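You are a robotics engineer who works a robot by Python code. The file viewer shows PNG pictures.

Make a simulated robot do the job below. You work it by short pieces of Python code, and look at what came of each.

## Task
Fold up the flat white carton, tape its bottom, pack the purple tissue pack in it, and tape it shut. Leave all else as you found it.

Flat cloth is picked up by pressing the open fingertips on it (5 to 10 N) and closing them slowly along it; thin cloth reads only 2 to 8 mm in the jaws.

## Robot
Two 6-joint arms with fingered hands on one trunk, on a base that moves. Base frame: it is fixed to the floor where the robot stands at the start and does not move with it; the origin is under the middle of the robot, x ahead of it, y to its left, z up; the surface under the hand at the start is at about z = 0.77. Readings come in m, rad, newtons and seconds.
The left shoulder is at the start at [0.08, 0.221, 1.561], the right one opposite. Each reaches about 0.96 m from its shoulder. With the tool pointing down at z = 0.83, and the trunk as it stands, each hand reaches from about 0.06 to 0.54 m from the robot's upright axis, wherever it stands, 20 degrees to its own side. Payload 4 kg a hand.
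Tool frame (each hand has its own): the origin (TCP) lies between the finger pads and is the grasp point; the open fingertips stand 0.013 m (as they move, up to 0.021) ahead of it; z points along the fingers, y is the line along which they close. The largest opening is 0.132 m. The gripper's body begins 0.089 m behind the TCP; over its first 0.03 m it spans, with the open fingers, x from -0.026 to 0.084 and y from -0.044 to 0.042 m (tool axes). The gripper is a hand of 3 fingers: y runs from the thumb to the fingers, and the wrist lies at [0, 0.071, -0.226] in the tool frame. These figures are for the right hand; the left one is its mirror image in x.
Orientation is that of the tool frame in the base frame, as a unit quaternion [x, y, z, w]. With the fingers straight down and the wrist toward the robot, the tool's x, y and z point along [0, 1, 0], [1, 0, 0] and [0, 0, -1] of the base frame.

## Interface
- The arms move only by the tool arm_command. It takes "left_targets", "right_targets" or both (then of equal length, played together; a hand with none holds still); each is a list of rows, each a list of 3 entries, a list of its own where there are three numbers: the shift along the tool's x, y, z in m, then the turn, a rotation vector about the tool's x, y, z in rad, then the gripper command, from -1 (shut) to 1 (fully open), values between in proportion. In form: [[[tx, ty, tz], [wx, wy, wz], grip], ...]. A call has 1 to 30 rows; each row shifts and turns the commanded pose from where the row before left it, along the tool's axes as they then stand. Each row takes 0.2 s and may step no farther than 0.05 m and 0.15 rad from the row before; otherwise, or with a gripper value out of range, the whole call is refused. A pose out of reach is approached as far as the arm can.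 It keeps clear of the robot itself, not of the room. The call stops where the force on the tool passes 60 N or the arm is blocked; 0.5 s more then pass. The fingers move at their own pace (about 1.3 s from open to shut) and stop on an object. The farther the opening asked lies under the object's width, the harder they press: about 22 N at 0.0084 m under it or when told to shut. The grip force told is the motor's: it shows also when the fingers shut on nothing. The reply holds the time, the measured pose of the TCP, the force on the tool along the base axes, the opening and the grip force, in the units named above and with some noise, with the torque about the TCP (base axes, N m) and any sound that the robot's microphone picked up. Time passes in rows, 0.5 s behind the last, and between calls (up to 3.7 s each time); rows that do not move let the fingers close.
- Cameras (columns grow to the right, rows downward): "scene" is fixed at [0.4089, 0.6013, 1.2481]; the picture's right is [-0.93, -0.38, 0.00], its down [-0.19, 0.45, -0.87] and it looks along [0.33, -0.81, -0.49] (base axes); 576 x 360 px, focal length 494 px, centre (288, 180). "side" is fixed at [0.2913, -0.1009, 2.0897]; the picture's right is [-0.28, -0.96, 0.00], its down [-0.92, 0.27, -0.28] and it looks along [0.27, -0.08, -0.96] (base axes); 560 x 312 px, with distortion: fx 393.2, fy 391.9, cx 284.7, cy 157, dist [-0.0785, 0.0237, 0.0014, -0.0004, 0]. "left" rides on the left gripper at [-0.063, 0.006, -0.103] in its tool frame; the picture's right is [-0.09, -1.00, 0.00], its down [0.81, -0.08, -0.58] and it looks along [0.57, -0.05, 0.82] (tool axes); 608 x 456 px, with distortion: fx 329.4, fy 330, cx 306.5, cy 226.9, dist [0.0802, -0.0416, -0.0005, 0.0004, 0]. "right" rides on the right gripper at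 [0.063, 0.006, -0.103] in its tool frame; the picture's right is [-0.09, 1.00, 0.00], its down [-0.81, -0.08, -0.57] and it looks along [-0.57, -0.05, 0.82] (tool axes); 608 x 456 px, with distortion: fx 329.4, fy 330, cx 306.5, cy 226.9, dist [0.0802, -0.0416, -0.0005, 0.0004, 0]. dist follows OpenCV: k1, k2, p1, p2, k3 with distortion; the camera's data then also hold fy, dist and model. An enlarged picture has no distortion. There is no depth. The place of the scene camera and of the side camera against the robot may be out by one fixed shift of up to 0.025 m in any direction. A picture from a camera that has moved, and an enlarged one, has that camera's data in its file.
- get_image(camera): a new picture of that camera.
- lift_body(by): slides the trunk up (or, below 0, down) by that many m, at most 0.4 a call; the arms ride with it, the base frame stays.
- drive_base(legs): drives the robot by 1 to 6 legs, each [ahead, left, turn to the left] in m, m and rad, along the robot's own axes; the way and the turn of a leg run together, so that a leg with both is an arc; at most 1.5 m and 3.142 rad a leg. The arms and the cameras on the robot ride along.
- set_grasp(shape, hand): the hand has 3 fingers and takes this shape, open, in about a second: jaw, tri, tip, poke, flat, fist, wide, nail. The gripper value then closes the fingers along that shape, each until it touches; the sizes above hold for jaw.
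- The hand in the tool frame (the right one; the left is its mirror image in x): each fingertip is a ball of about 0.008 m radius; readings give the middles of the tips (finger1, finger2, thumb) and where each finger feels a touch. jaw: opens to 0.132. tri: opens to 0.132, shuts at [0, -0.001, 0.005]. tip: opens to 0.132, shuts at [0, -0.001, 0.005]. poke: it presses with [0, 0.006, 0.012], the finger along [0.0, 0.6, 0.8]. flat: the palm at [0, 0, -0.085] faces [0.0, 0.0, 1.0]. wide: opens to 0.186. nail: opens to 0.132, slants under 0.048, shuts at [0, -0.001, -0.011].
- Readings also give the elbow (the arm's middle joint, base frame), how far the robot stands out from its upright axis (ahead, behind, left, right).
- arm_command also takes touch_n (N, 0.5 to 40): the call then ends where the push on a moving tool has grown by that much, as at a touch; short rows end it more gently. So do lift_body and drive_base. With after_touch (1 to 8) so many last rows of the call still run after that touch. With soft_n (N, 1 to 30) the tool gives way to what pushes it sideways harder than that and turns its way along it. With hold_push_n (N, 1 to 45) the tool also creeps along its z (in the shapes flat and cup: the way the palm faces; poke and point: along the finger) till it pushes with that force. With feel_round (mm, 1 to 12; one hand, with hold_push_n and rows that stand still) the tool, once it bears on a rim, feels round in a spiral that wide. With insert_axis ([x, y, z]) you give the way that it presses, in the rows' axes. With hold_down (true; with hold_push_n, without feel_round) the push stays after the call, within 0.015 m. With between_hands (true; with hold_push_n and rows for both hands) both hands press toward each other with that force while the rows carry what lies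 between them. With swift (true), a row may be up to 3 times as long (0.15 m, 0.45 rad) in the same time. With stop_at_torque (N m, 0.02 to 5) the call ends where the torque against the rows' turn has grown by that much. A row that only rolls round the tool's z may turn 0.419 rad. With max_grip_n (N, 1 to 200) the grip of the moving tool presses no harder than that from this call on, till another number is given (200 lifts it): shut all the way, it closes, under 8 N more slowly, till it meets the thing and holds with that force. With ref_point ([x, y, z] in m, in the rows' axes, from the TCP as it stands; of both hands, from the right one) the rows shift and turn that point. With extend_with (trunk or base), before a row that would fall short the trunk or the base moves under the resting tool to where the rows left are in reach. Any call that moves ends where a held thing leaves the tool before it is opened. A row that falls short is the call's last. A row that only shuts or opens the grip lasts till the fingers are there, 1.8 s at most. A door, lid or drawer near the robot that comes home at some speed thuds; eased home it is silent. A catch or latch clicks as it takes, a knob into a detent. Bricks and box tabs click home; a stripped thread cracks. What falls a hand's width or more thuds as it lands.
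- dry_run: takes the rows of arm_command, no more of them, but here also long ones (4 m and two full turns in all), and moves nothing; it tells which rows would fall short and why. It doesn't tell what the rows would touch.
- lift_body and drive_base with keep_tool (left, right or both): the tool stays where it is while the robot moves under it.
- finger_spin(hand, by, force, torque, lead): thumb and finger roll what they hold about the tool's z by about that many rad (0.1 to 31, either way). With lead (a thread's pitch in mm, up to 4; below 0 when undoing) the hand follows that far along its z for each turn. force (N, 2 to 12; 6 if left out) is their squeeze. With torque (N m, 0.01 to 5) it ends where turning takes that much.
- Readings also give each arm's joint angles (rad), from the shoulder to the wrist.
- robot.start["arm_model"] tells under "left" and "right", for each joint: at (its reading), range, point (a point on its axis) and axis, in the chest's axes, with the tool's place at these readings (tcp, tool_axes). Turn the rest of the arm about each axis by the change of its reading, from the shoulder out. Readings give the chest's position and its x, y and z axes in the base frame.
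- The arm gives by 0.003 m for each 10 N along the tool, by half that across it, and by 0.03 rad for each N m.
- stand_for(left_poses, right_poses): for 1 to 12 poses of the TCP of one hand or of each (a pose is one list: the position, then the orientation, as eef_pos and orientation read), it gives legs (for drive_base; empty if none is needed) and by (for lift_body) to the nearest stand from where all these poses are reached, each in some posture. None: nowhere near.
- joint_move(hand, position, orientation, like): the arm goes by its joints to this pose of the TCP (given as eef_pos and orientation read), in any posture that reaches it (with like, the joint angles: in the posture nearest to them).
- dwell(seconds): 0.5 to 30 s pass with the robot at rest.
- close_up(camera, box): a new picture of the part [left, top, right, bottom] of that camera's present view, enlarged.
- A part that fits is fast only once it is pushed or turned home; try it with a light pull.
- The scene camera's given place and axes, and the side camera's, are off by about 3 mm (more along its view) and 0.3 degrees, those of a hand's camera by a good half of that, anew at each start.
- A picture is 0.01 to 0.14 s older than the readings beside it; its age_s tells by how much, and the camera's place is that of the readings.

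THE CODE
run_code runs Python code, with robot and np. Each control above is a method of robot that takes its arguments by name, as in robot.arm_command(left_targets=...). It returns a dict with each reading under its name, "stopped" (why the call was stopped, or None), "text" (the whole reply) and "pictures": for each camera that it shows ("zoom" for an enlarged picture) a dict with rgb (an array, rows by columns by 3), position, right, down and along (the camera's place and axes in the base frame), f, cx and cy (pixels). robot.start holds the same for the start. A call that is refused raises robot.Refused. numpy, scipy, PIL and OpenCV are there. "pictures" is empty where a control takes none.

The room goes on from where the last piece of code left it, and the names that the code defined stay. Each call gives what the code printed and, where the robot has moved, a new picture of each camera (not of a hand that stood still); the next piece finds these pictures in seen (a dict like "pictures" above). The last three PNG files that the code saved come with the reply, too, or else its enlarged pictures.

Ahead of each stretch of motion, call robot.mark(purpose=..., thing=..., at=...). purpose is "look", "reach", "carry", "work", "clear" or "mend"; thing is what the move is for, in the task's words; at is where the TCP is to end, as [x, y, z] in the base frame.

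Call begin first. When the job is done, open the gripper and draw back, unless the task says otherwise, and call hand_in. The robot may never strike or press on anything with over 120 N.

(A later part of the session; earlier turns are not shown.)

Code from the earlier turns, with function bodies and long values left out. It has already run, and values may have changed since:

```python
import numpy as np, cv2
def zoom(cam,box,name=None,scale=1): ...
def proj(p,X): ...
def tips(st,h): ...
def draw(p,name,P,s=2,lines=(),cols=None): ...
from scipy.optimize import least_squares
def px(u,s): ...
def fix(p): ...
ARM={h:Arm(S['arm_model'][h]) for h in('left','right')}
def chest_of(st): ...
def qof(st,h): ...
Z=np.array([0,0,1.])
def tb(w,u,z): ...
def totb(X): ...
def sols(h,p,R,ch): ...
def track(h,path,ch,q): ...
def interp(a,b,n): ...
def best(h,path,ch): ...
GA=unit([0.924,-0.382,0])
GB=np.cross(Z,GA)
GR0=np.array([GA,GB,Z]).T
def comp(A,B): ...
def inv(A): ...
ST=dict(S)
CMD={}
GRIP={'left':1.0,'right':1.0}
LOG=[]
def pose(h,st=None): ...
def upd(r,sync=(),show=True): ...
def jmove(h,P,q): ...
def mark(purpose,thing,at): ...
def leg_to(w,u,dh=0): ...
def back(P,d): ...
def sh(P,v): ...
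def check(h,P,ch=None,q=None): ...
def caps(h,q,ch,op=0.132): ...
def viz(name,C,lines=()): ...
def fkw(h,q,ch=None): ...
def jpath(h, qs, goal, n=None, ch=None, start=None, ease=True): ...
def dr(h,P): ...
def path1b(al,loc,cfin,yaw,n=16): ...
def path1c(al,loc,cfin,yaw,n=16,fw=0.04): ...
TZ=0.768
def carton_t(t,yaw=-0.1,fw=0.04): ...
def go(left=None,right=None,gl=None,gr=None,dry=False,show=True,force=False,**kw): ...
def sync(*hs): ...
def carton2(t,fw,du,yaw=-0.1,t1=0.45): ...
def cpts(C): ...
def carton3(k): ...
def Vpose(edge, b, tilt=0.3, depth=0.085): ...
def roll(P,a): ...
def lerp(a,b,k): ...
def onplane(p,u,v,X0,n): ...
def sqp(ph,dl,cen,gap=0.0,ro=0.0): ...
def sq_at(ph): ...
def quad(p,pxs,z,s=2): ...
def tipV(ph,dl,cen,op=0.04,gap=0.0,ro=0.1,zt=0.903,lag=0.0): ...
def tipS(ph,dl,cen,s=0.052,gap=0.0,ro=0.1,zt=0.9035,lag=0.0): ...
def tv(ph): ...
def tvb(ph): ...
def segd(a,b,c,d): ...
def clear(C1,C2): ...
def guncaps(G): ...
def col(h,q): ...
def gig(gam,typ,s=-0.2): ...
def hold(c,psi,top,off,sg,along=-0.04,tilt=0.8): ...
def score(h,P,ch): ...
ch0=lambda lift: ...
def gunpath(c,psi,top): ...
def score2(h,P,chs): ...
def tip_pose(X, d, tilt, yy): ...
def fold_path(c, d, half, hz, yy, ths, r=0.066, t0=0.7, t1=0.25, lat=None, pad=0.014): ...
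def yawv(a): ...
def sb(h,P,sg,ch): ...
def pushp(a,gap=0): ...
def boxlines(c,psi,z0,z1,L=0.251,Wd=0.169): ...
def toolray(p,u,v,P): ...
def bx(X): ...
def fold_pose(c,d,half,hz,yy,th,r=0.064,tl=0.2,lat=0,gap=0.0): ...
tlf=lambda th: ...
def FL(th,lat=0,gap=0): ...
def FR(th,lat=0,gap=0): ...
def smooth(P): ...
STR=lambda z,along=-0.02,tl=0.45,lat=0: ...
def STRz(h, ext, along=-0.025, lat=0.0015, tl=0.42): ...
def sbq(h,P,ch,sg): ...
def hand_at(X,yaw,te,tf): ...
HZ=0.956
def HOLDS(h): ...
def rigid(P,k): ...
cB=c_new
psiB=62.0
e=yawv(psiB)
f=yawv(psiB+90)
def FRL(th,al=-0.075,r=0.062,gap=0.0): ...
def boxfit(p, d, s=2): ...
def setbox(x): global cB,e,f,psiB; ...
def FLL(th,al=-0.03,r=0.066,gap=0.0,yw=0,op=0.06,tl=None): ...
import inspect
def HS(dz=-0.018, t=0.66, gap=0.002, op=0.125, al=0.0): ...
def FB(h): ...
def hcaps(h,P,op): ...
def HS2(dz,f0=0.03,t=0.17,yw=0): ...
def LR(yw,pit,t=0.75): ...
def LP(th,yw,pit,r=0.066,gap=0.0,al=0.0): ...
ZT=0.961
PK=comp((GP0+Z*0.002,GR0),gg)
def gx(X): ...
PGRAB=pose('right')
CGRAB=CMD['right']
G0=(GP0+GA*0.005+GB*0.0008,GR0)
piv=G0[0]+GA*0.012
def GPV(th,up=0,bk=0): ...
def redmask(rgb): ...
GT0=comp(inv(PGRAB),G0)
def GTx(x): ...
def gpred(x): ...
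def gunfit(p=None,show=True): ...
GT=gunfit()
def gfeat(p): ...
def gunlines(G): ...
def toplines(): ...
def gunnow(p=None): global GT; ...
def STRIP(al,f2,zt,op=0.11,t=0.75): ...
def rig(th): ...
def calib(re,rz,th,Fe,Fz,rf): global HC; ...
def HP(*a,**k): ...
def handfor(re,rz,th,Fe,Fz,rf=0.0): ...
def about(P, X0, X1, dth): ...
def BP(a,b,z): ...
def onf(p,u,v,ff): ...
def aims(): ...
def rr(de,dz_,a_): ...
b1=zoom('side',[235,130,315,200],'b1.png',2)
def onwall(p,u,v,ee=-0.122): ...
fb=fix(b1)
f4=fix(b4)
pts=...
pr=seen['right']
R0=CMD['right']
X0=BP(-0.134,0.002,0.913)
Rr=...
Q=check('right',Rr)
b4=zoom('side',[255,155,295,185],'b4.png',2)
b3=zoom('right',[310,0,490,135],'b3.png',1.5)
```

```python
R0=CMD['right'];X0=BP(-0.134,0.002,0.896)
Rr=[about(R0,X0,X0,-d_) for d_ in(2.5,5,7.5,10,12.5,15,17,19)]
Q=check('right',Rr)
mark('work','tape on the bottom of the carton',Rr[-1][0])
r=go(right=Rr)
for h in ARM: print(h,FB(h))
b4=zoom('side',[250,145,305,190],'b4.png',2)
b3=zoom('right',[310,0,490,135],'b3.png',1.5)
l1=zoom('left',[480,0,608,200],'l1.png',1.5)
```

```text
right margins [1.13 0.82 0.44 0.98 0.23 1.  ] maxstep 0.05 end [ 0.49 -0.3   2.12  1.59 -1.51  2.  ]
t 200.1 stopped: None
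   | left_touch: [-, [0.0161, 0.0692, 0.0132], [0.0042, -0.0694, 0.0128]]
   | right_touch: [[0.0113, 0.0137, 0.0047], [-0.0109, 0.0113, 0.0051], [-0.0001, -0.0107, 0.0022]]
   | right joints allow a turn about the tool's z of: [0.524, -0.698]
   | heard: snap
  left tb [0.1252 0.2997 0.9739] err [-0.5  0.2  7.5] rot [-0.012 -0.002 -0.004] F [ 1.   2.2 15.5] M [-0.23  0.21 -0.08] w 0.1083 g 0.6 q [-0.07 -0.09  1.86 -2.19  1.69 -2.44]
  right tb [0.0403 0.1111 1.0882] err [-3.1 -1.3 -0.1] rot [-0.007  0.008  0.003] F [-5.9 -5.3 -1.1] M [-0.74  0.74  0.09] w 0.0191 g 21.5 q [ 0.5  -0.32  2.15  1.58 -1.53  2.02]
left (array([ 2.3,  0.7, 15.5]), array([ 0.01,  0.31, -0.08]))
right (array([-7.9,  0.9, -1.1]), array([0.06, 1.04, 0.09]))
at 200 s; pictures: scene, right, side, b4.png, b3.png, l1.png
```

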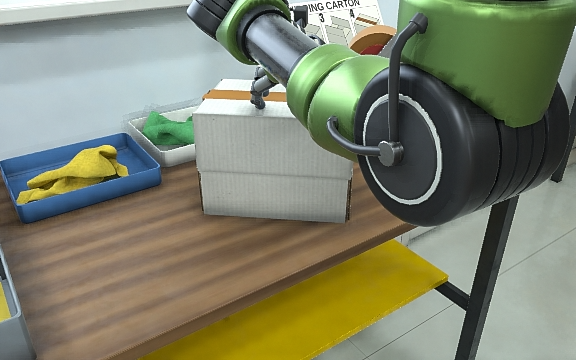

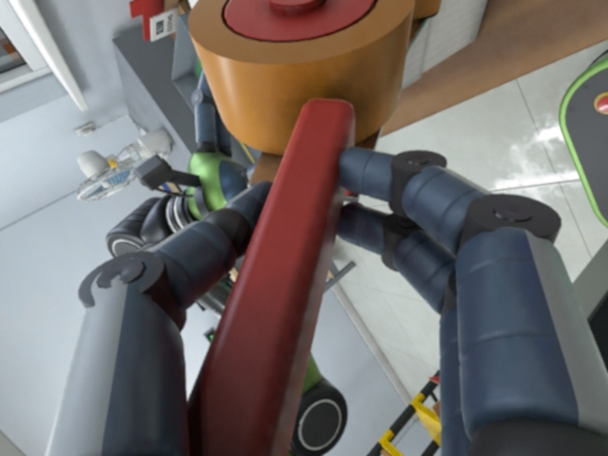

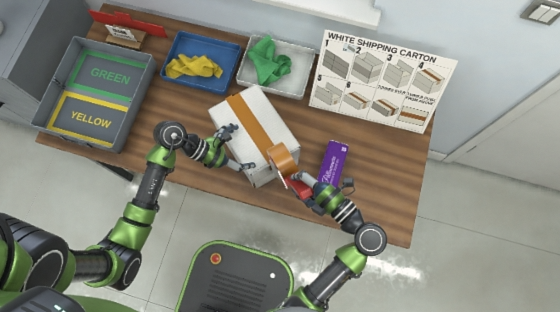

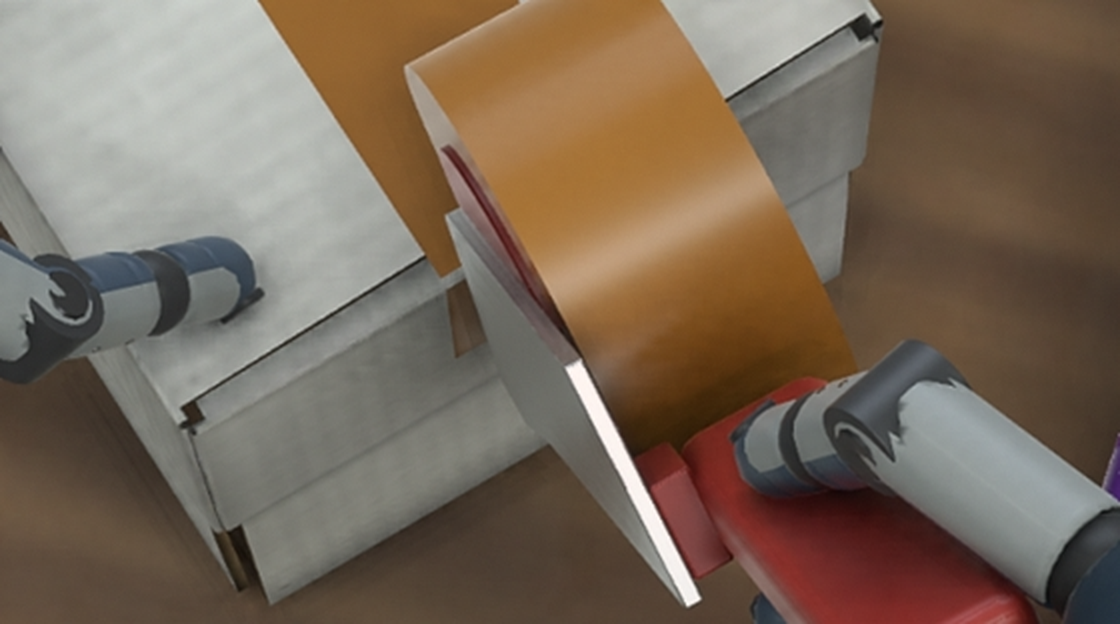

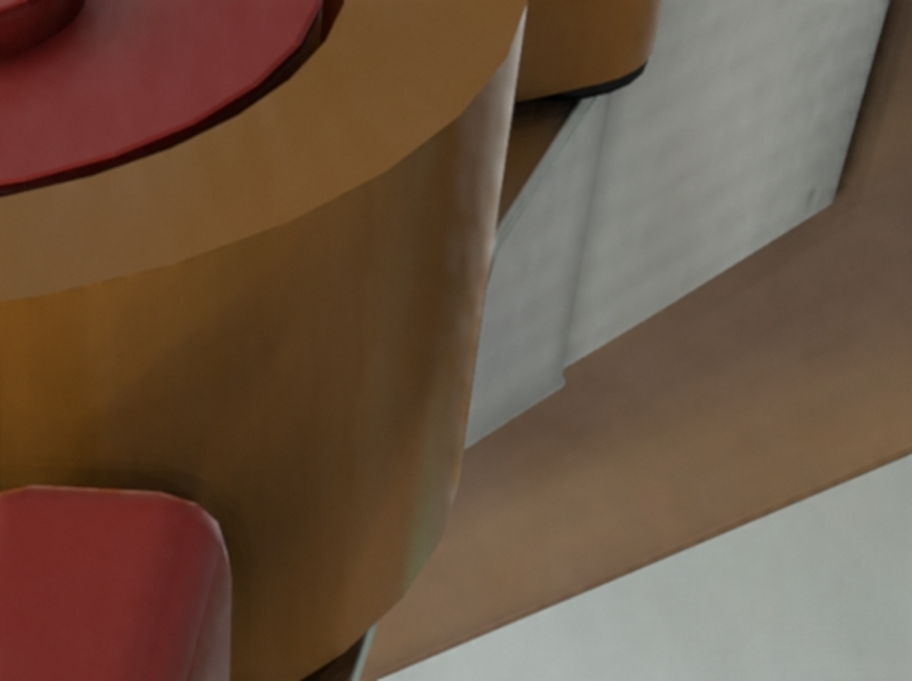

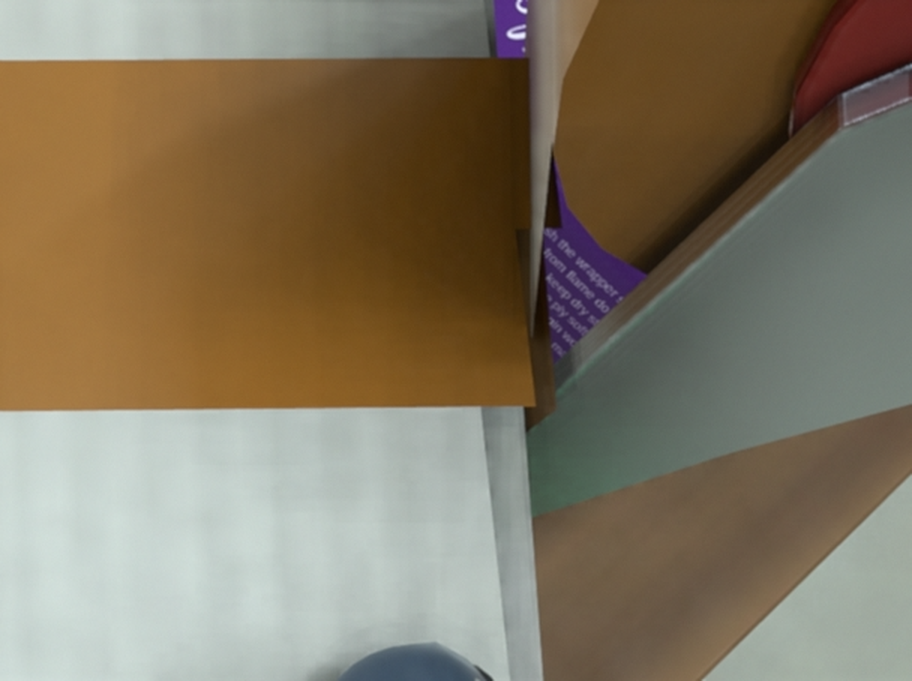

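```python
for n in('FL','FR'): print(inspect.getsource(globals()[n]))
sv=(cB.copy(),psiB,HZ)
setbox([0.2,0.285,np.radians(57)]);HZ=0.872
ch=chest_of(ST);chl=(ch[0]-Z*0.08,ch[1])
for nm,fn,h in(('FL',FL,'left'),('FR',FR,'right')):
    PP=[fn(th) for th in range(0,121,10)];print(nm,bx(PP[0][0]).round(3),bx(PP[-1][0]).round(3),sb(h,PP,1,chl),sb(h,PP,-1,chl))
PP=[HS2(d,0.02,0.23,13) for d in(0.06,0.03,-0.015)];print('HS2',sb('left',PP,1,chl))
PP=[FRL(th,-0.065,0.064) for th in range(0,91,10)];print('FRL',sb('right',PP,-1,chl))
PP=[LP(th,8,6,0.07,0,-0.012) for th in range(0,91,10)];print('LP',sb('left',PP,1,chl))
LW=sh(FL(0),e*0.07+Z*0.10)
setbox([*totb(sv[0])[:2],np.radians(sv[1])]);HZ=sv[2];print(totb(LW[0]),[q.round(2) for q in sols('left',*LW,chl)],qof(ST,'left'))
```

```text
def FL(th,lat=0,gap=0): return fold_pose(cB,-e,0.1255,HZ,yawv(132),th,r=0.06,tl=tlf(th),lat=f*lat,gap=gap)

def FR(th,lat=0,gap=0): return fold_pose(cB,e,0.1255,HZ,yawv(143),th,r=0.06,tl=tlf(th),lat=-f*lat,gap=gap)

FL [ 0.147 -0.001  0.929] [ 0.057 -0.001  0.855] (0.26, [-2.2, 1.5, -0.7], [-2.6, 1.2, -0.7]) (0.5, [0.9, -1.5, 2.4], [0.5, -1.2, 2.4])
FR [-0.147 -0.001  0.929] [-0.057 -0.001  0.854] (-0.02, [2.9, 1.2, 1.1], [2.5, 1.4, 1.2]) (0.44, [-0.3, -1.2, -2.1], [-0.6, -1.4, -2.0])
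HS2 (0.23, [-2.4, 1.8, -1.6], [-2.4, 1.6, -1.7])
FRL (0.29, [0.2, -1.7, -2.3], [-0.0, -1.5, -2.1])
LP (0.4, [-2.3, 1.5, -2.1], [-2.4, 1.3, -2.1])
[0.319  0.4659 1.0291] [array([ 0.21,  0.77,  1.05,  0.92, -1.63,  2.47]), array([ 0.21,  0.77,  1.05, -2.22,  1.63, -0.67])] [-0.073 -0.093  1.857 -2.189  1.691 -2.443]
at 200 s; pictures: none, as the robot has not moved
```

```python
ch=chest_of(ST);qR=qof(ST,'right');qL=qof(ST,'left');R0=CMD['right'];L0=CMD['left']
K1=sh(R0,-e*0.015+Z*0.002);K2=sh(R0,-e*0.036+Z*0.008-f*0.006)
Q1=track('right',[K1,K2],ch,qR)
Ab=sh(comp(GPV(38,0.02,0.02),comp(inv(G0),PGRAB)),Z*0.08-GB*0.0)
qb=[q for q in sols('right',*Ab,ch) if q[4]<0][0]
JR=jpath('right',[Q1[-1],qb],Ab,start=K2)
JR=[sh(P,Z*0.02*np.sin(np.pi*(i+1)/len(JR))) for i,P in enumerate(JR)]
Rr=[K1,K2]+JR;Q=check('right',Rr);print(len(Rr),[round(col('right',q),3) for q in Q])
GTs=(np.array([0.075,0.07,0.195]),GT[1])
print([totb(P[0]+P[1]@GTs[0]).round(2).tolist() for P in Rr])
LW2=sh(LW,Z*0.08);KL=[sh(L0,Z*0.0),sh(L0,Z*0.012),sh(L0,Z*0.04+f*0.005)]
ql=track('left',KL,ch,qL)[-1];qw=[q for q in sols('left',*LW2,ch) if q[4]>0][0]
L=[L0]+KL+jpath('left',[ql,qw],LW2,start=KL[-1],n=max(len(Rr)-4,14));QL=check('left',L);print(len(L),[totb(P[0]).round(2).tolist() for P in L[::3]])
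mark('carry','tape gun',Rr[-1][0])
g0=GRIP['left']
r=go(left=L,right=Rr,gl=[g0]*5+[-1])
for h in ARM: print(h,FB(h))
g1=zoom('side',[350,105,450,225],'g1.png',2)
a1=zoom('side',[180,65,340,200],'a1.png',2)
```

```text
right margins [1.11 0.84 0.42 1.23 0.   0.97] maxstep 0.16 end [ 0.75  0.32  1.55  0.95 -2.    0.78]
12 [np.float64(0.043), np.float64(0.047), np.float64(0.076), np.float64(0.107), np.float64(0.137), np.float64(0.168), np.float64(0.2), np.float64(0.231), np.float64(0.262), np.float64(0.293), np.float64(0.324), np.float64(0.356)]
[[0.13, 0.18, 0.9], [0.12, 0.16, 0.91], [0.15, 0.11, 0.9], [0.18, 0.06, 0.89], [0.21, 0.02, 0.88], [0.23, -0.03, 0.88], [0.26, -0.07, 0.88], [0.28, -0.12, 0.88], [0.31, -0.15, 0.89], [0.33, -0.19, 0.9], [0.35, -0.22, 0.9], [0.37, -0.25, 0.91]]
left margins [1.66 1.07 0.63 0.64 0.25 0.55] maxstep 0.12 end [ 0.21  0.77  1.05 -2.22  1.63 -0.67]
18 [[0.13, 0.3, 0.97], [0.12, 0.3, 1.01], [0.18, 0.34, 0.99], [0.23, 0.38, 1.0], [0.27, 0.42, 1.02], [0.3, 0.45, 1.07]]
t 205.2 stopped: None
   | right_touch: [[0.0111, 0.0122, 0.0063], [-0.0118, 0.0129, 0.0057], [-0.0001, -0.0097, 0.0034]]
   | left joints allow a turn about the tool's z of: [1.047, -0.873]
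   | right joints allow a turn about the tool's z of: [2.269, 0.0]
  left tb [0.3186 0.4651 1.1087] err [-0.4 -0.8 -0.4] rot [-0.004  0.002 -0.002] F [-0.8  0.1  0.4] M [-0.01 -0.01  0.  ] w 0.0 g 12.7 q [ 0.21  0.74  1.12 -2.22  1.65 -0.64]
  right tb [ 0.1878 -0.2073  1.0276] err [ 2.   0.9 -0.6] rot [ 0.009 -0.003 -0.003] F [ 0.8  1.1 -4.1] M [-0.08  0.23 -0.01] w 0.0172 g 22.3 q [ 0.77  0.31  1.57  0.97 -2.02  0.78]
left (array([-0.4,  0.6,  0.4]), array([-0.01,  0.  ,  0.  ]))
right (array([ 1.4,  0.1, -4.1]), array([ 0.12,  0.21, -0.01]))
at 205 s; pictures: scene, right, left, side, g1.png, a1.png
```

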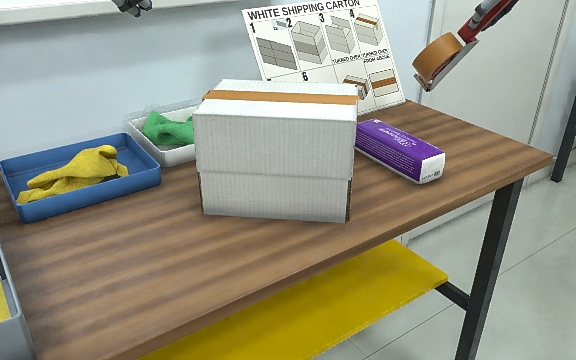

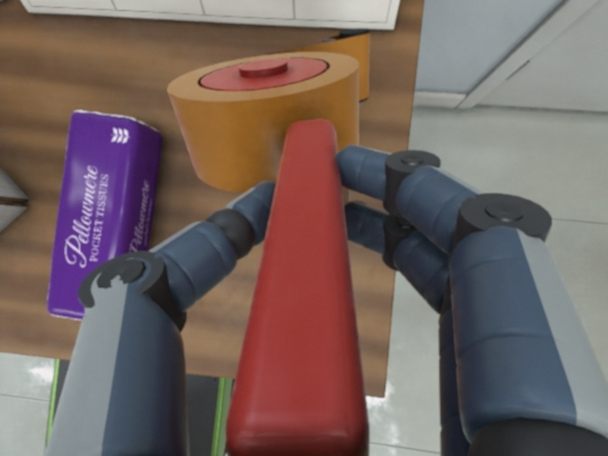

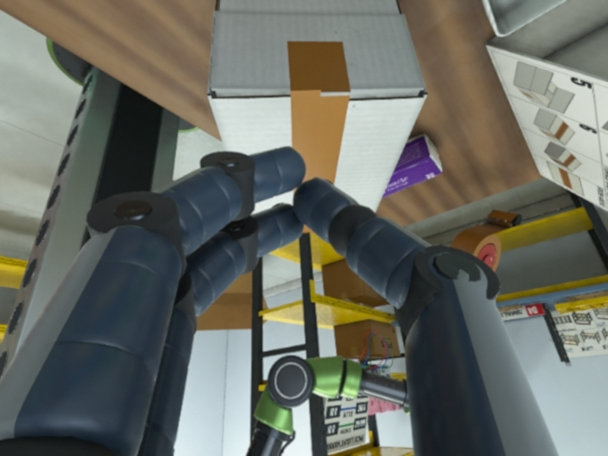

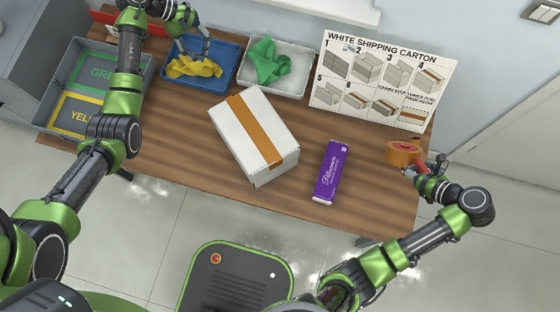

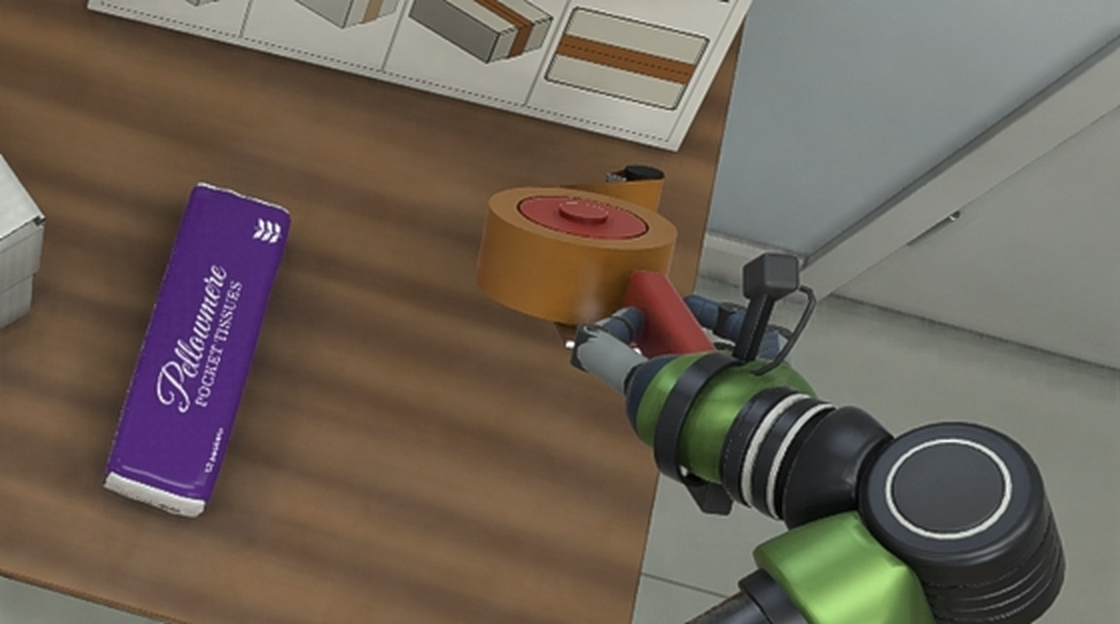

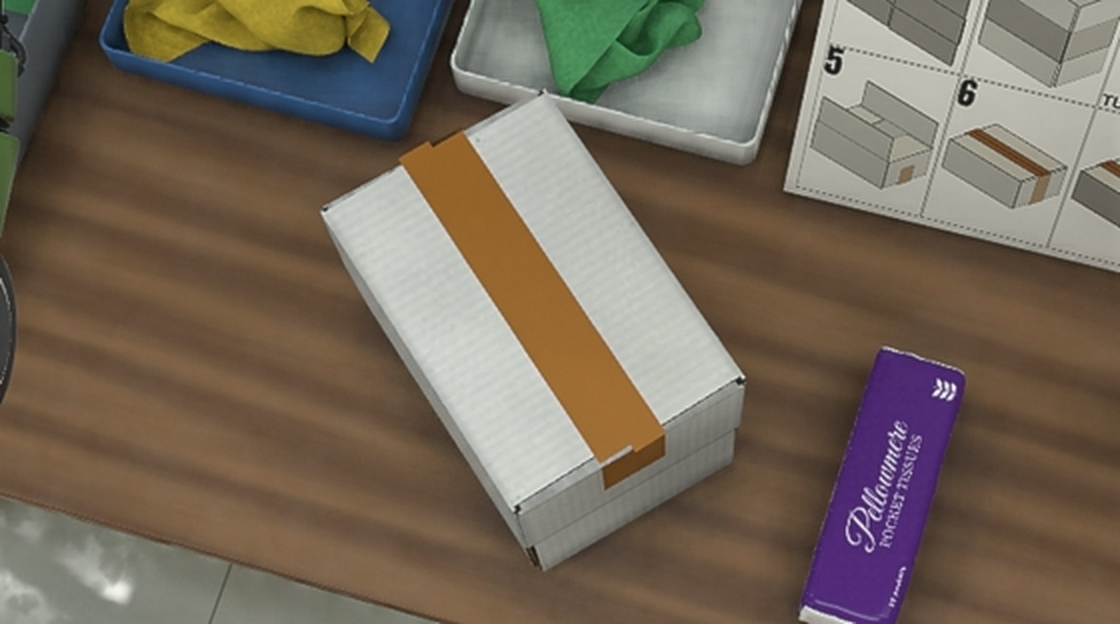

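```python
pr=seen['right'];fg=fix(g1)
g2=zoom('scene',[400,0,530,100],'g2.png',2)
GPTS=dict(hub=[-0.1053,0.0604,0.0303],roller=[0,0,0.026],hf=[-0.168,0.0333,0.0135],hr=[-0.289,0.0338,0.0135])
def fitgun(obs,Gi):
    def mk(x): return Gi[0]+x[:3],rv(x[3:])@Gi[1]
    def res(x):
        G=mk(x);return np.concatenate([(proj(p,G[0]+G[1]@GPTS[k])-[u,v])/p['f']*np.linalg.norm(G[0]+G[1]@GPTS[k]-p['position'])*w for p,k,u,v,w in obs])
    r=least_squares(res,np.zeros(6));print('res mm',(r.fun*1e3).round(1));return mk(r.x)
Gn=fitgun([(pr,'hub',263,66.5,1),(pr,'roller',353,33,1),(pr,'hf',311,122,1),(pr,'hr',297,437,1),(fg,'hub',px(583,2),px(211,2),.5),(fg,'roller',px(643,2),px(173,2),.5),(fg,'hf',px(651,2),px(276,2),.5)],comp(pose('right'),GT0))
GT=comp(inv(pose('right')),Gn);print('in hand',GT[0].round(4),np.degrees(lg(GT[1]@GT0[1].T)).round(1),'TCP in gun',inv(GT)[0].round(4))
print('roller',totb(Gn[0]),'axes in GR0',(GR0.T@Gn[1]).round(3))
draw(fix(g2),'g2.png',[],2,gunlines(Gn))
```

```text
res mm [-1.9 -0.7 -0.1 -0.4  0.3  0.9 -0.  -1.   0.8  1.4  1.2  1.1  1.3  0.9]
in hand [0.0038 0.0438 0.2054] [ -2.1 -16.8  -4.6] TCP in gun [-0.2064  0.0392 -0.002 ]
roller [ 0.3168 -0.2285  0.8631] axes in GR0 [[ 0.58  -0.05   0.813]
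 [-0.02   0.997  0.076]
 [-0.814 -0.061  0.577]]
at 205 s; pictures: g2.png
```

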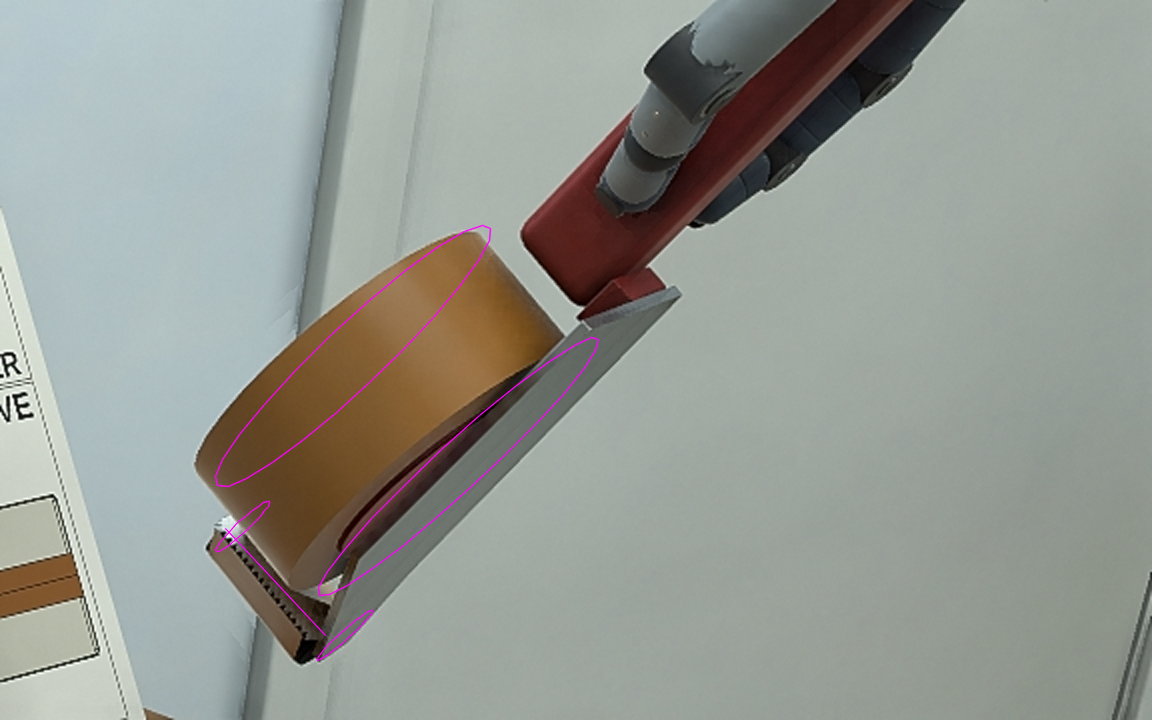

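```python
xb=boxfit(a1,{'A':(321,209,ZT),'F':(545,89,ZT),'B':(746,378,ZT),'N':(514,509,ZT)});setbox(xb)
def flip_path(c1,psi1,ge=-0.094,dep=0.07,zmid=0.965,n=12,sg=1,pit=0.0):
    # hand poses for rolling the box over; returns poses and box poses (origin: middle of the taped face)
    B0=(np.r_[cB[:2],ZT],np.array([e,f,Z]).T);H0=(BP(ge,0,ZT-dep),rv(-f*pit)@zy(e,f));hb=comp(inv(B0),H0);out=[];Bs=[]
    for k in np.linspace(0,1,n+1):
        R=Rz(np.radians(psi1-psiB)*k)@rv(e*np.pi*k*sg)@B0[1];ph=np.pi*k
        need=max(0.0855*abs(np.sin(ph))+(0.193-dep)*np.cos(ph),0.0855*abs(np.sin(ph))-dep*np.cos(ph))
        ax=np.r_[(cB[:2]*(1-k)+c1[:2]*k),TZ+need+0.03*np.sin(ph)**0.3 if 0<k<1 else TZ+need]
        B=(ax+R@[0,0,dep],R);Bs.append(B);out.append(comp(B,hb))
    return out,Bs
ch=chest_of(ST);print(ch[0][2]-1.5601)
for dl in(-0.068,-0.08,-0.10,-0.13):
    c2=(ch[0]+Z*dl,ch[1])
    for sg in(1,-1):
        PP,_=flip_path(tb(0.2,0.285,0),57,n=24,sg=sg);PP=[back(PP[0],0.05)]+PP+[back(PP[-1],0.05)]
        o=[(round(m,2),round(min(col('right',q) for q in Q),3),Q[0].round(1).tolist(),Q[-1].round(1).tolist()) for m,st,Q in best('right',PP,c2) if st<0.9]
        print(dl,sg,o[:3])
    print('   pk',sb('right',[PK],-1,c2))
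```

```text
centre [0.1976 0.2871] psi 49.0 phi 87.7 res 0.002
-0.07190000000000007
-0.068 1 [(np.float64(0.09), np.float64(0.046), [-0.1, -0.4, 1.6, -0.2, 0.4, -1.4], [0.3, 0.1, 0.9, 1.3, -1.9, -0.6]), (np.float64(-1.69), np.float64(0.046), [-0.1, -0.4, 1.6, 3.0, -0.4, 1.7], [0.3, 0.1, 0.9, 4.5, 1.9, 2.5])]
-0.068 -1 [(np.float64(-0.5), np.float64(0.046), [-0.1, -0.4, 1.6, 3.0, -0.4, 1.7], [0.3, 0.1, 0.9, 1.3, -1.9, -0.6]), (np.float64(-0.75), np.float64(0.046), [-0.1, -0.4, 1.6, -0.2, 0.4, -1.4], [0.3, 0.1, 0.9, -1.8, 1.9, -3.8])]
   pk (0.27, [1.2, -1.7, -0.4], [1.2, -1.7, -0.4])
-0.08 1 []
-0.08 -1 [(np.float64(-0.52), np.float64(0.041), [-0.1, -0.4, 1.6, 2.9, -0.4, 1.8], [0.3, 0.1, 0.9, 1.4, -1.9, -0.6]), (np.float64(-0.69), np.float64(0.041), [-0.1, -0.4, 1.6, -0.2, 0.4, -1.4], [0.3, 0.1, 0.9, -1.8, 1.9, -3.7])]
   pk (0.25, [1.2, -1.8, -0.4], [1.2, -1.8, -0.4])
-0.1 1 []
-0.1 -1 [(np.float64(-0.57), np.float64(0.033), [-0.1, -0.4, 1.7, 2.9, -0.3, 1.8], [0.3, 0.1, 1.1, 1.4, -1.9, -0.5]), (np.float64(-0.61), np.float64(0.033), [-0.1, -0.4, 1.7, -0.2, 0.3, -1.4], [0.3, 0.1, 1.1, -1.8, 1.9, -3.6])]
   pk (0.22, [1.2, -1.8, -0.3], [1.2, -1.8, -0.3])
-0.13 1 []
-0.13 -1 [(np.float64(-0.5), np.float64(0.024), [-0.1, -0.5, 1.8, -0.3, 0.2, -1.3], [0.3, 0.0, 1.2, -1.7, 2.0, -3.5]), (np.float64(-0.68), np.float64(0.024), [-0.1, -0.5, 1.8, 2.8, -0.2, 1.9], [0.3, 0.0, 1.2, 1.4, -2.0, -0.4])]
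   pk (0.18, [1.3, -1.8, -0.2], [1.3, -1.8, -0.2])
at 205 s; pictures: none, as the robot has not moved
```

```python
a=ARM['right'];p_,R_,Ps,As=a.fk(qof(ST,'right'));print('J7 axis in tool',(R_.T@As[5]).round(2),'wrist',(R_.T@(Ps[4]-p_)).round(3))
c2=(ch[0]-Z*0.075,ch[1])
def show(h,P): return [(q.round(2).tolist(),round(min(ARM[h].margin(q),q[2]-0.4),2),round(col(h,q),3)) for q in sols(h,*P,c2)]
for h in('right','left'):
  for sy in(1,-1):
    for pit in(-0.2,0,0.2):
        H0=(BP(-0.094,0,ZT-0.07),rv(f*pit)@zy(e,f*sy));print(h,'start y',sy,'pitch down',pit,show(h,H0))
for psi in(30,45,57):
  for sy in(1,-1):
    e1=yawv(psi);f1=yawv(psi+90);H1=(tb(0.2,0.285,TZ+0.07)-e1*0.094,zy(e1,f1*sy));print('right end',psi,sy,show('right',H1))
```

```text
J7 axis in tool [-0.   -0.64  0.77] wrist [ 0.     0.071 -0.226]
right start y 1 pitch down -0.2 [([-0.25, -0.24, 1.32, -2.97, -0.65, 1.55], np.float64(-0.11), np.float64(0.108)), ([-0.25, -0.24, 1.32, 0.17, 0.65, -1.59], np.float64(0.91), np.float64(0.108))]
right start y 1 pitch down 0 [([-0.24, -0.31, 1.53, -2.91, -0.36, 1.35], np.float64(-0.04), np.float64(0.087)), ([-0.24, -0.31, 1.53, 0.23, 0.36, -1.79], np.float64(0.84), np.float64(0.087))]
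right start y 1 pitch down 0.2 [([-0.25, -0.35, 1.7, -2.16, -0.12, 0.48], np.float64(0.7), np.float64(0.078)), ([-0.25, -0.35, 1.7, 0.98, 0.12, -2.66], np.float64(0.34), np.float64(0.078))]
right start y -1 pitch down -0.2 [([0.1, 0.03, 1.06, 1.66, -1.73, -0.6], np.float64(0.28), np.float64(0.2)), ([0.1, 0.03, 1.06, -1.48, 1.73, 2.54], np.float64(0.28), np.float64(0.2))]
right start y -1 pitch down 0 [([0.11, -0.05, 1.3, 1.54, -1.67, -0.33], np.float64(0.34), np.float64(0.168)), ([0.11, -0.05, 1.29, -1.6, 1.67, 2.81], np.float64(0.19), np.float64(0.168))]
right start y -1 pitch down 0.2 [([0.1, -0.09, 1.48, 1.4, -1.64, -0.07], np.float64(0.37), np.float64(0.151)), ([0.1, -0.09, 1.48, -1.74, 1.64, 3.07], np.float64(-0.07), np.float64(0.151))]
left start y 1 pitch down -0.2 []
left start y 1 pitch down 0 [([-1.05, 0.31, 0.83, -1.73, -1.25, -2.69], np.float64(0.32), np.float64(0.105)), ([-1.05, 0.31, 0.83, 1.42, 1.25, 0.45], np.float64(0.43), np.float64(0.105))]
left start y 1 pitch down 0.2 [([-1.04, 0.23, 1.09, -1.51, -1.17, -2.81], np.float64(0.2), np.float64(0.114)), ([-1.04, 0.23, 1.09, 1.63, 1.17, 0.34], np.float64(0.69), np.float64(0.114))]
left start y -1 pitch down -0.2 []
left start y -1 pitch down 0 []
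left start y -1 pitch down 0.2 []
right end 30 1 [([-0.71, -0.23, 1.29, -1.96, -0.98, 0.64], np.float64(0.89), np.float64(0.138)), ([-0.71, -0.23, 1.29, 1.18, 0.98, -2.51], np.float64(0.5), np.float64(0.138))]
right end 30 -1 [([-0.11, -0.19, 1.25, 1.8, -1.18, -0.56], np.float64(0.83), np.float64(0.117)), ([-0.11, -0.19, 1.25, -1.34, 1.18, 2.59], np.float64(0.42), np.float64(0.117))]
right end 45 1 [([-0.33, -0.25, 1.3, -2.69, -0.57, 1.18], np.float64(0.17), np.float64(0.11)), ([-0.33, -0.25, 1.3, 0.45, 0.57, -1.96], np.float64(0.9), np.float64(0.11))]
right end 45 -1 [([0.09, -0.02, 1.08, 1.57, -1.58, -0.51], np.float64(0.43), np.float64(0.182)), ([0.09, -0.02, 1.08, -1.58, 1.58, 2.63], np.float64(0.37), np.float64(0.182))]
right end 57 1 [([-0.07, -0.17, 1.23, 2.69, -0.55, 1.96], np.float64(0.17), np.float64(0.123)), ([-0.07, -0.17, 1.23, -0.45, 0.55, -1.18], np.float64(0.83), np.float64(0.123))]
right end 57 -1 [([0.16, 0.19, 0.82, 1.42, -1.81, -0.58], np.float64(0.2), np.float64(0.268)), ([0.16, 0.19, 0.82, -1.72, 1.81, 2.56], np.float64(0.2), np.float64(0.269))]
at 205 s; pictures: none, as the robot has not moved
```

```python
mark('carry','tape gun',CMD['right'][0]-Z*0.068)
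r=robot.lift_body(by=-0.068);upd(r)
for h in ARM: CMD[h]=sh(CMD[h],-Z*0.068)
pn=robot.get_image(camera='right')['pictures']['right']
Gn=comp(pose('right'),GT);low=min((Gn[0]+Gn[1]@[0.012*np.cos(t_),0.012*np.sin(t_),-0.027])[2] for t_ in np.linspace(0,6.3,40));print('nose low',low-TZ,FB('right'))
g2=zoom('scene',[400,20,530,130]);draw(fix(g2),'g2.png',[],2,gunlines(Gn)[:2])
# hand path: pitch 38 -> 0 with the gun's pitch 54 -> 0 about the nose
Hend=sh(CGRAB,-GA*0.005);Pnow=CMD['right'];pv=np.array(piv)-GA*0.005
def polar(X): d=X-pv;return np.array([np.hypot(d@GA,d[2]),np.arctan2(d[2],-d@GA),d@GB])
a0,a1_=polar(Pnow[0]),polar(Hend[0]);print(a0,a1_)
Rr=[]
for k in np.linspace(0,1,11)[1:]:
    k=k if k<0.85 else 0.8+(k-0.8)*(1+0.0);s_=k*(1-0.0);rad=a0[0]+(a1_[0]-a0[0])*min(1,k*2.5)+0.008*np.sin(np.pi*min(1,k*1.0))
    an=a0[1]+(a1_[1]-a0[1])*(1-(1-k)**1.35);bb=a0[2]+(a1_[2]-a0[2])*k
    Rr.append((pv-GA*rad*np.cos(an)+Z*rad*np.sin(an)+GB*bb,rv(lg(Hend[1]@Pnow[1].T)*(1-(1-k)**1.35))@Pnow[1]))
Q=check('right',Rr);print([totb(p).round(3) for p,_ in Rr])
```

```text
t 206.7 stopped: None
   | right_touch: [[0.0112, 0.0123, 0.0057], [-0.012, 0.0119, 0.0051], [0.0004, -0.0098, 0.003]]
  left tb [0.3188 0.4661 1.043 ] err [ -0.2   0.2 -66.1] rot [-0.004  0.002 -0.002] F [-0.2  0.3  0.5] M [-0.01  0.01  0.01] w 0.0 g 22.2 q [ 0.21  0.74  1.12 -2.22  1.66 -0.64]
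  right tb [ 0.1871 -0.2082  0.9614] err [  1.3  -0.  -66.8] rot [ 0.004 -0.003 -0.   ] F [-0.9  0.  -5.2] M [-0.1   0.17  0.  ] w 0.0173 g 21.6 q [ 0.77  0.31  1.57  0.97 -2.02  0.78]
nose low 0.0036237493230175666 (array([-0.5,  0.7, -5.2]), array([0.07, 0.19, 0.  ]))
[0.2559 0.8498 0.0331] [0.2206 0.1433 0.0291]
right margins [0.85 1.34 0.25 1.67 0.04 2.35] maxstep 0.14 end [ 1.02  0.34  0.65  1.19 -1.73 -0.45]
[array([ 0.173, -0.211,  0.939]), array([ 0.164, -0.213,  0.918]), array([ 0.158, -0.214,  0.897]), array([ 0.155, -0.215,  0.877]), array([ 0.147, -0.217,  0.861]), array([ 0.141, -0.218,  0.846]), array([ 0.138, -0.219,  0.831]), array([ 0.136, -0.22 ,  0.818]), array([ 0.137, -0.221,  0.807]), array([ 0.138, -0.221,  0.8  ])]
at 207 s; pictures: scene, right, left, side, g2.png
```

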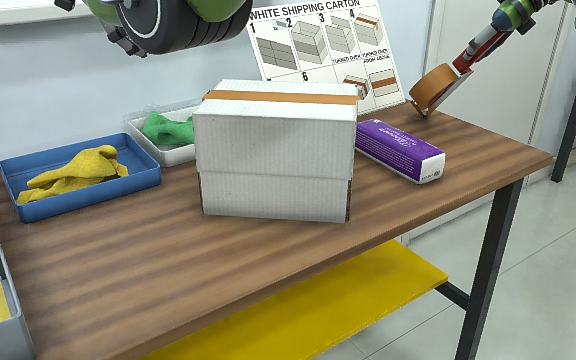

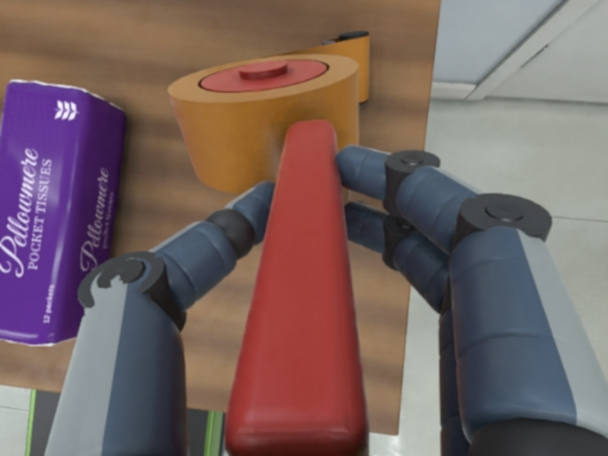

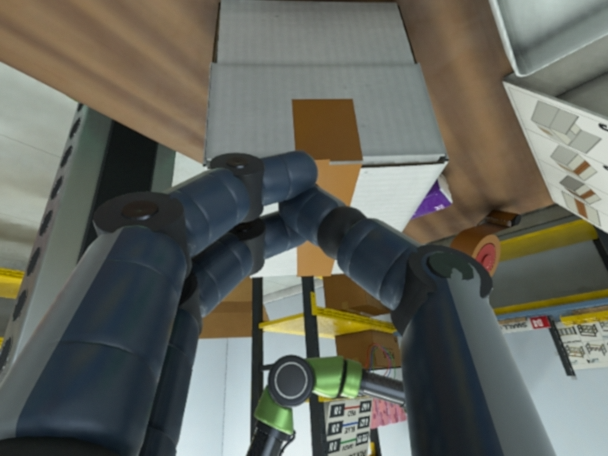

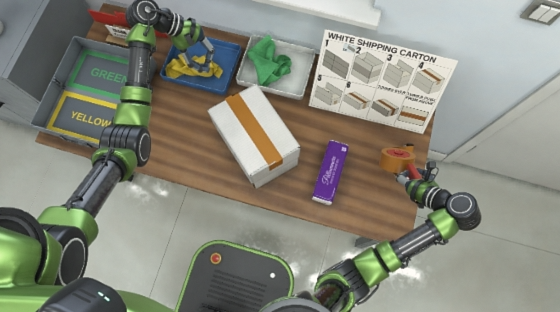

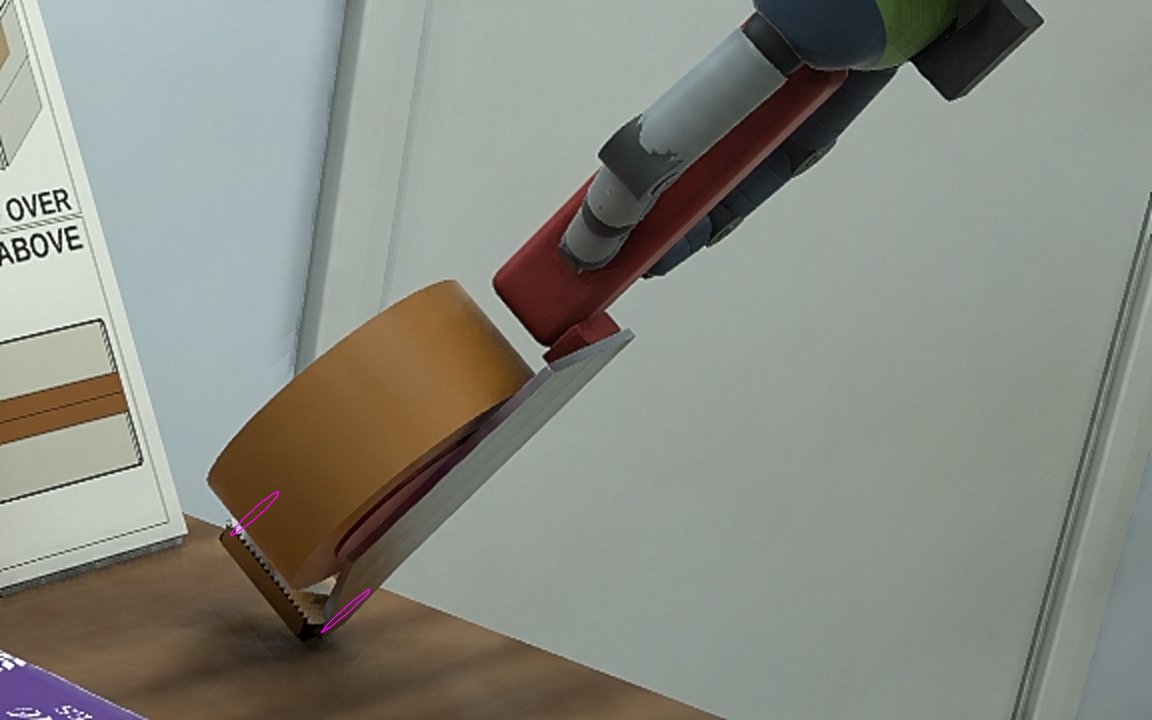

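```python
Rr2=[interp(CMD['right'],Rr[0],2)[0]]+Rr
mark('carry','tape gun',Rr2[-1][0])
r=go(right=Rr2)
print(gx(pose('right')[0]),[gx(t_) for t_ in tips(ST,'right')])
g1=zoom('side',[350,125,440,235],'g1.png',2)
g2=zoom('scene',[400,60,576,170],'g2.png',2)
```

```text
t 209.5 stopped: None
   | right_touch: [[0.0115, 0.0118, 0.0054], [-0.0118, 0.0118, 0.0054], [0.0005, -0.0101, 0.0031]]
   | right joints allow a turn about the tool's z of: [0.349, -2.618]
  left tb [0.3187 0.4665 1.0428] err [-0.4  0.6  1.7] rot [-0.004  0.002 -0.002] F [ 0.1 -0.3  0.4] M [ 0.01 -0.01 -0.01] w 0.0 g 22.3 q [ 0.21  0.75  1.12 -2.22  1.65 -0.64]
  right tb [ 0.1389 -0.221   0.799 ] err [ 1.  -0.2 -0.5] rot [ 0.007 -0.012 -0.005] F [-1.4 -0.9  0. ] M [ 0.05 -0.15 -0.04] w 0.0178 g 21.8 q [ 1.03  0.34  0.65  1.2  -1.74 -0.46]
[-0.2053  0.0295  0.0015] [array([-0.1976,  0.0123,  0.0118]), array([-0.2027,  0.0123, -0.0121]), array([-0.2019,  0.0452,  0.0012])]
at 210 s; pictures: scene, right, side, g1.png, g2.png
```

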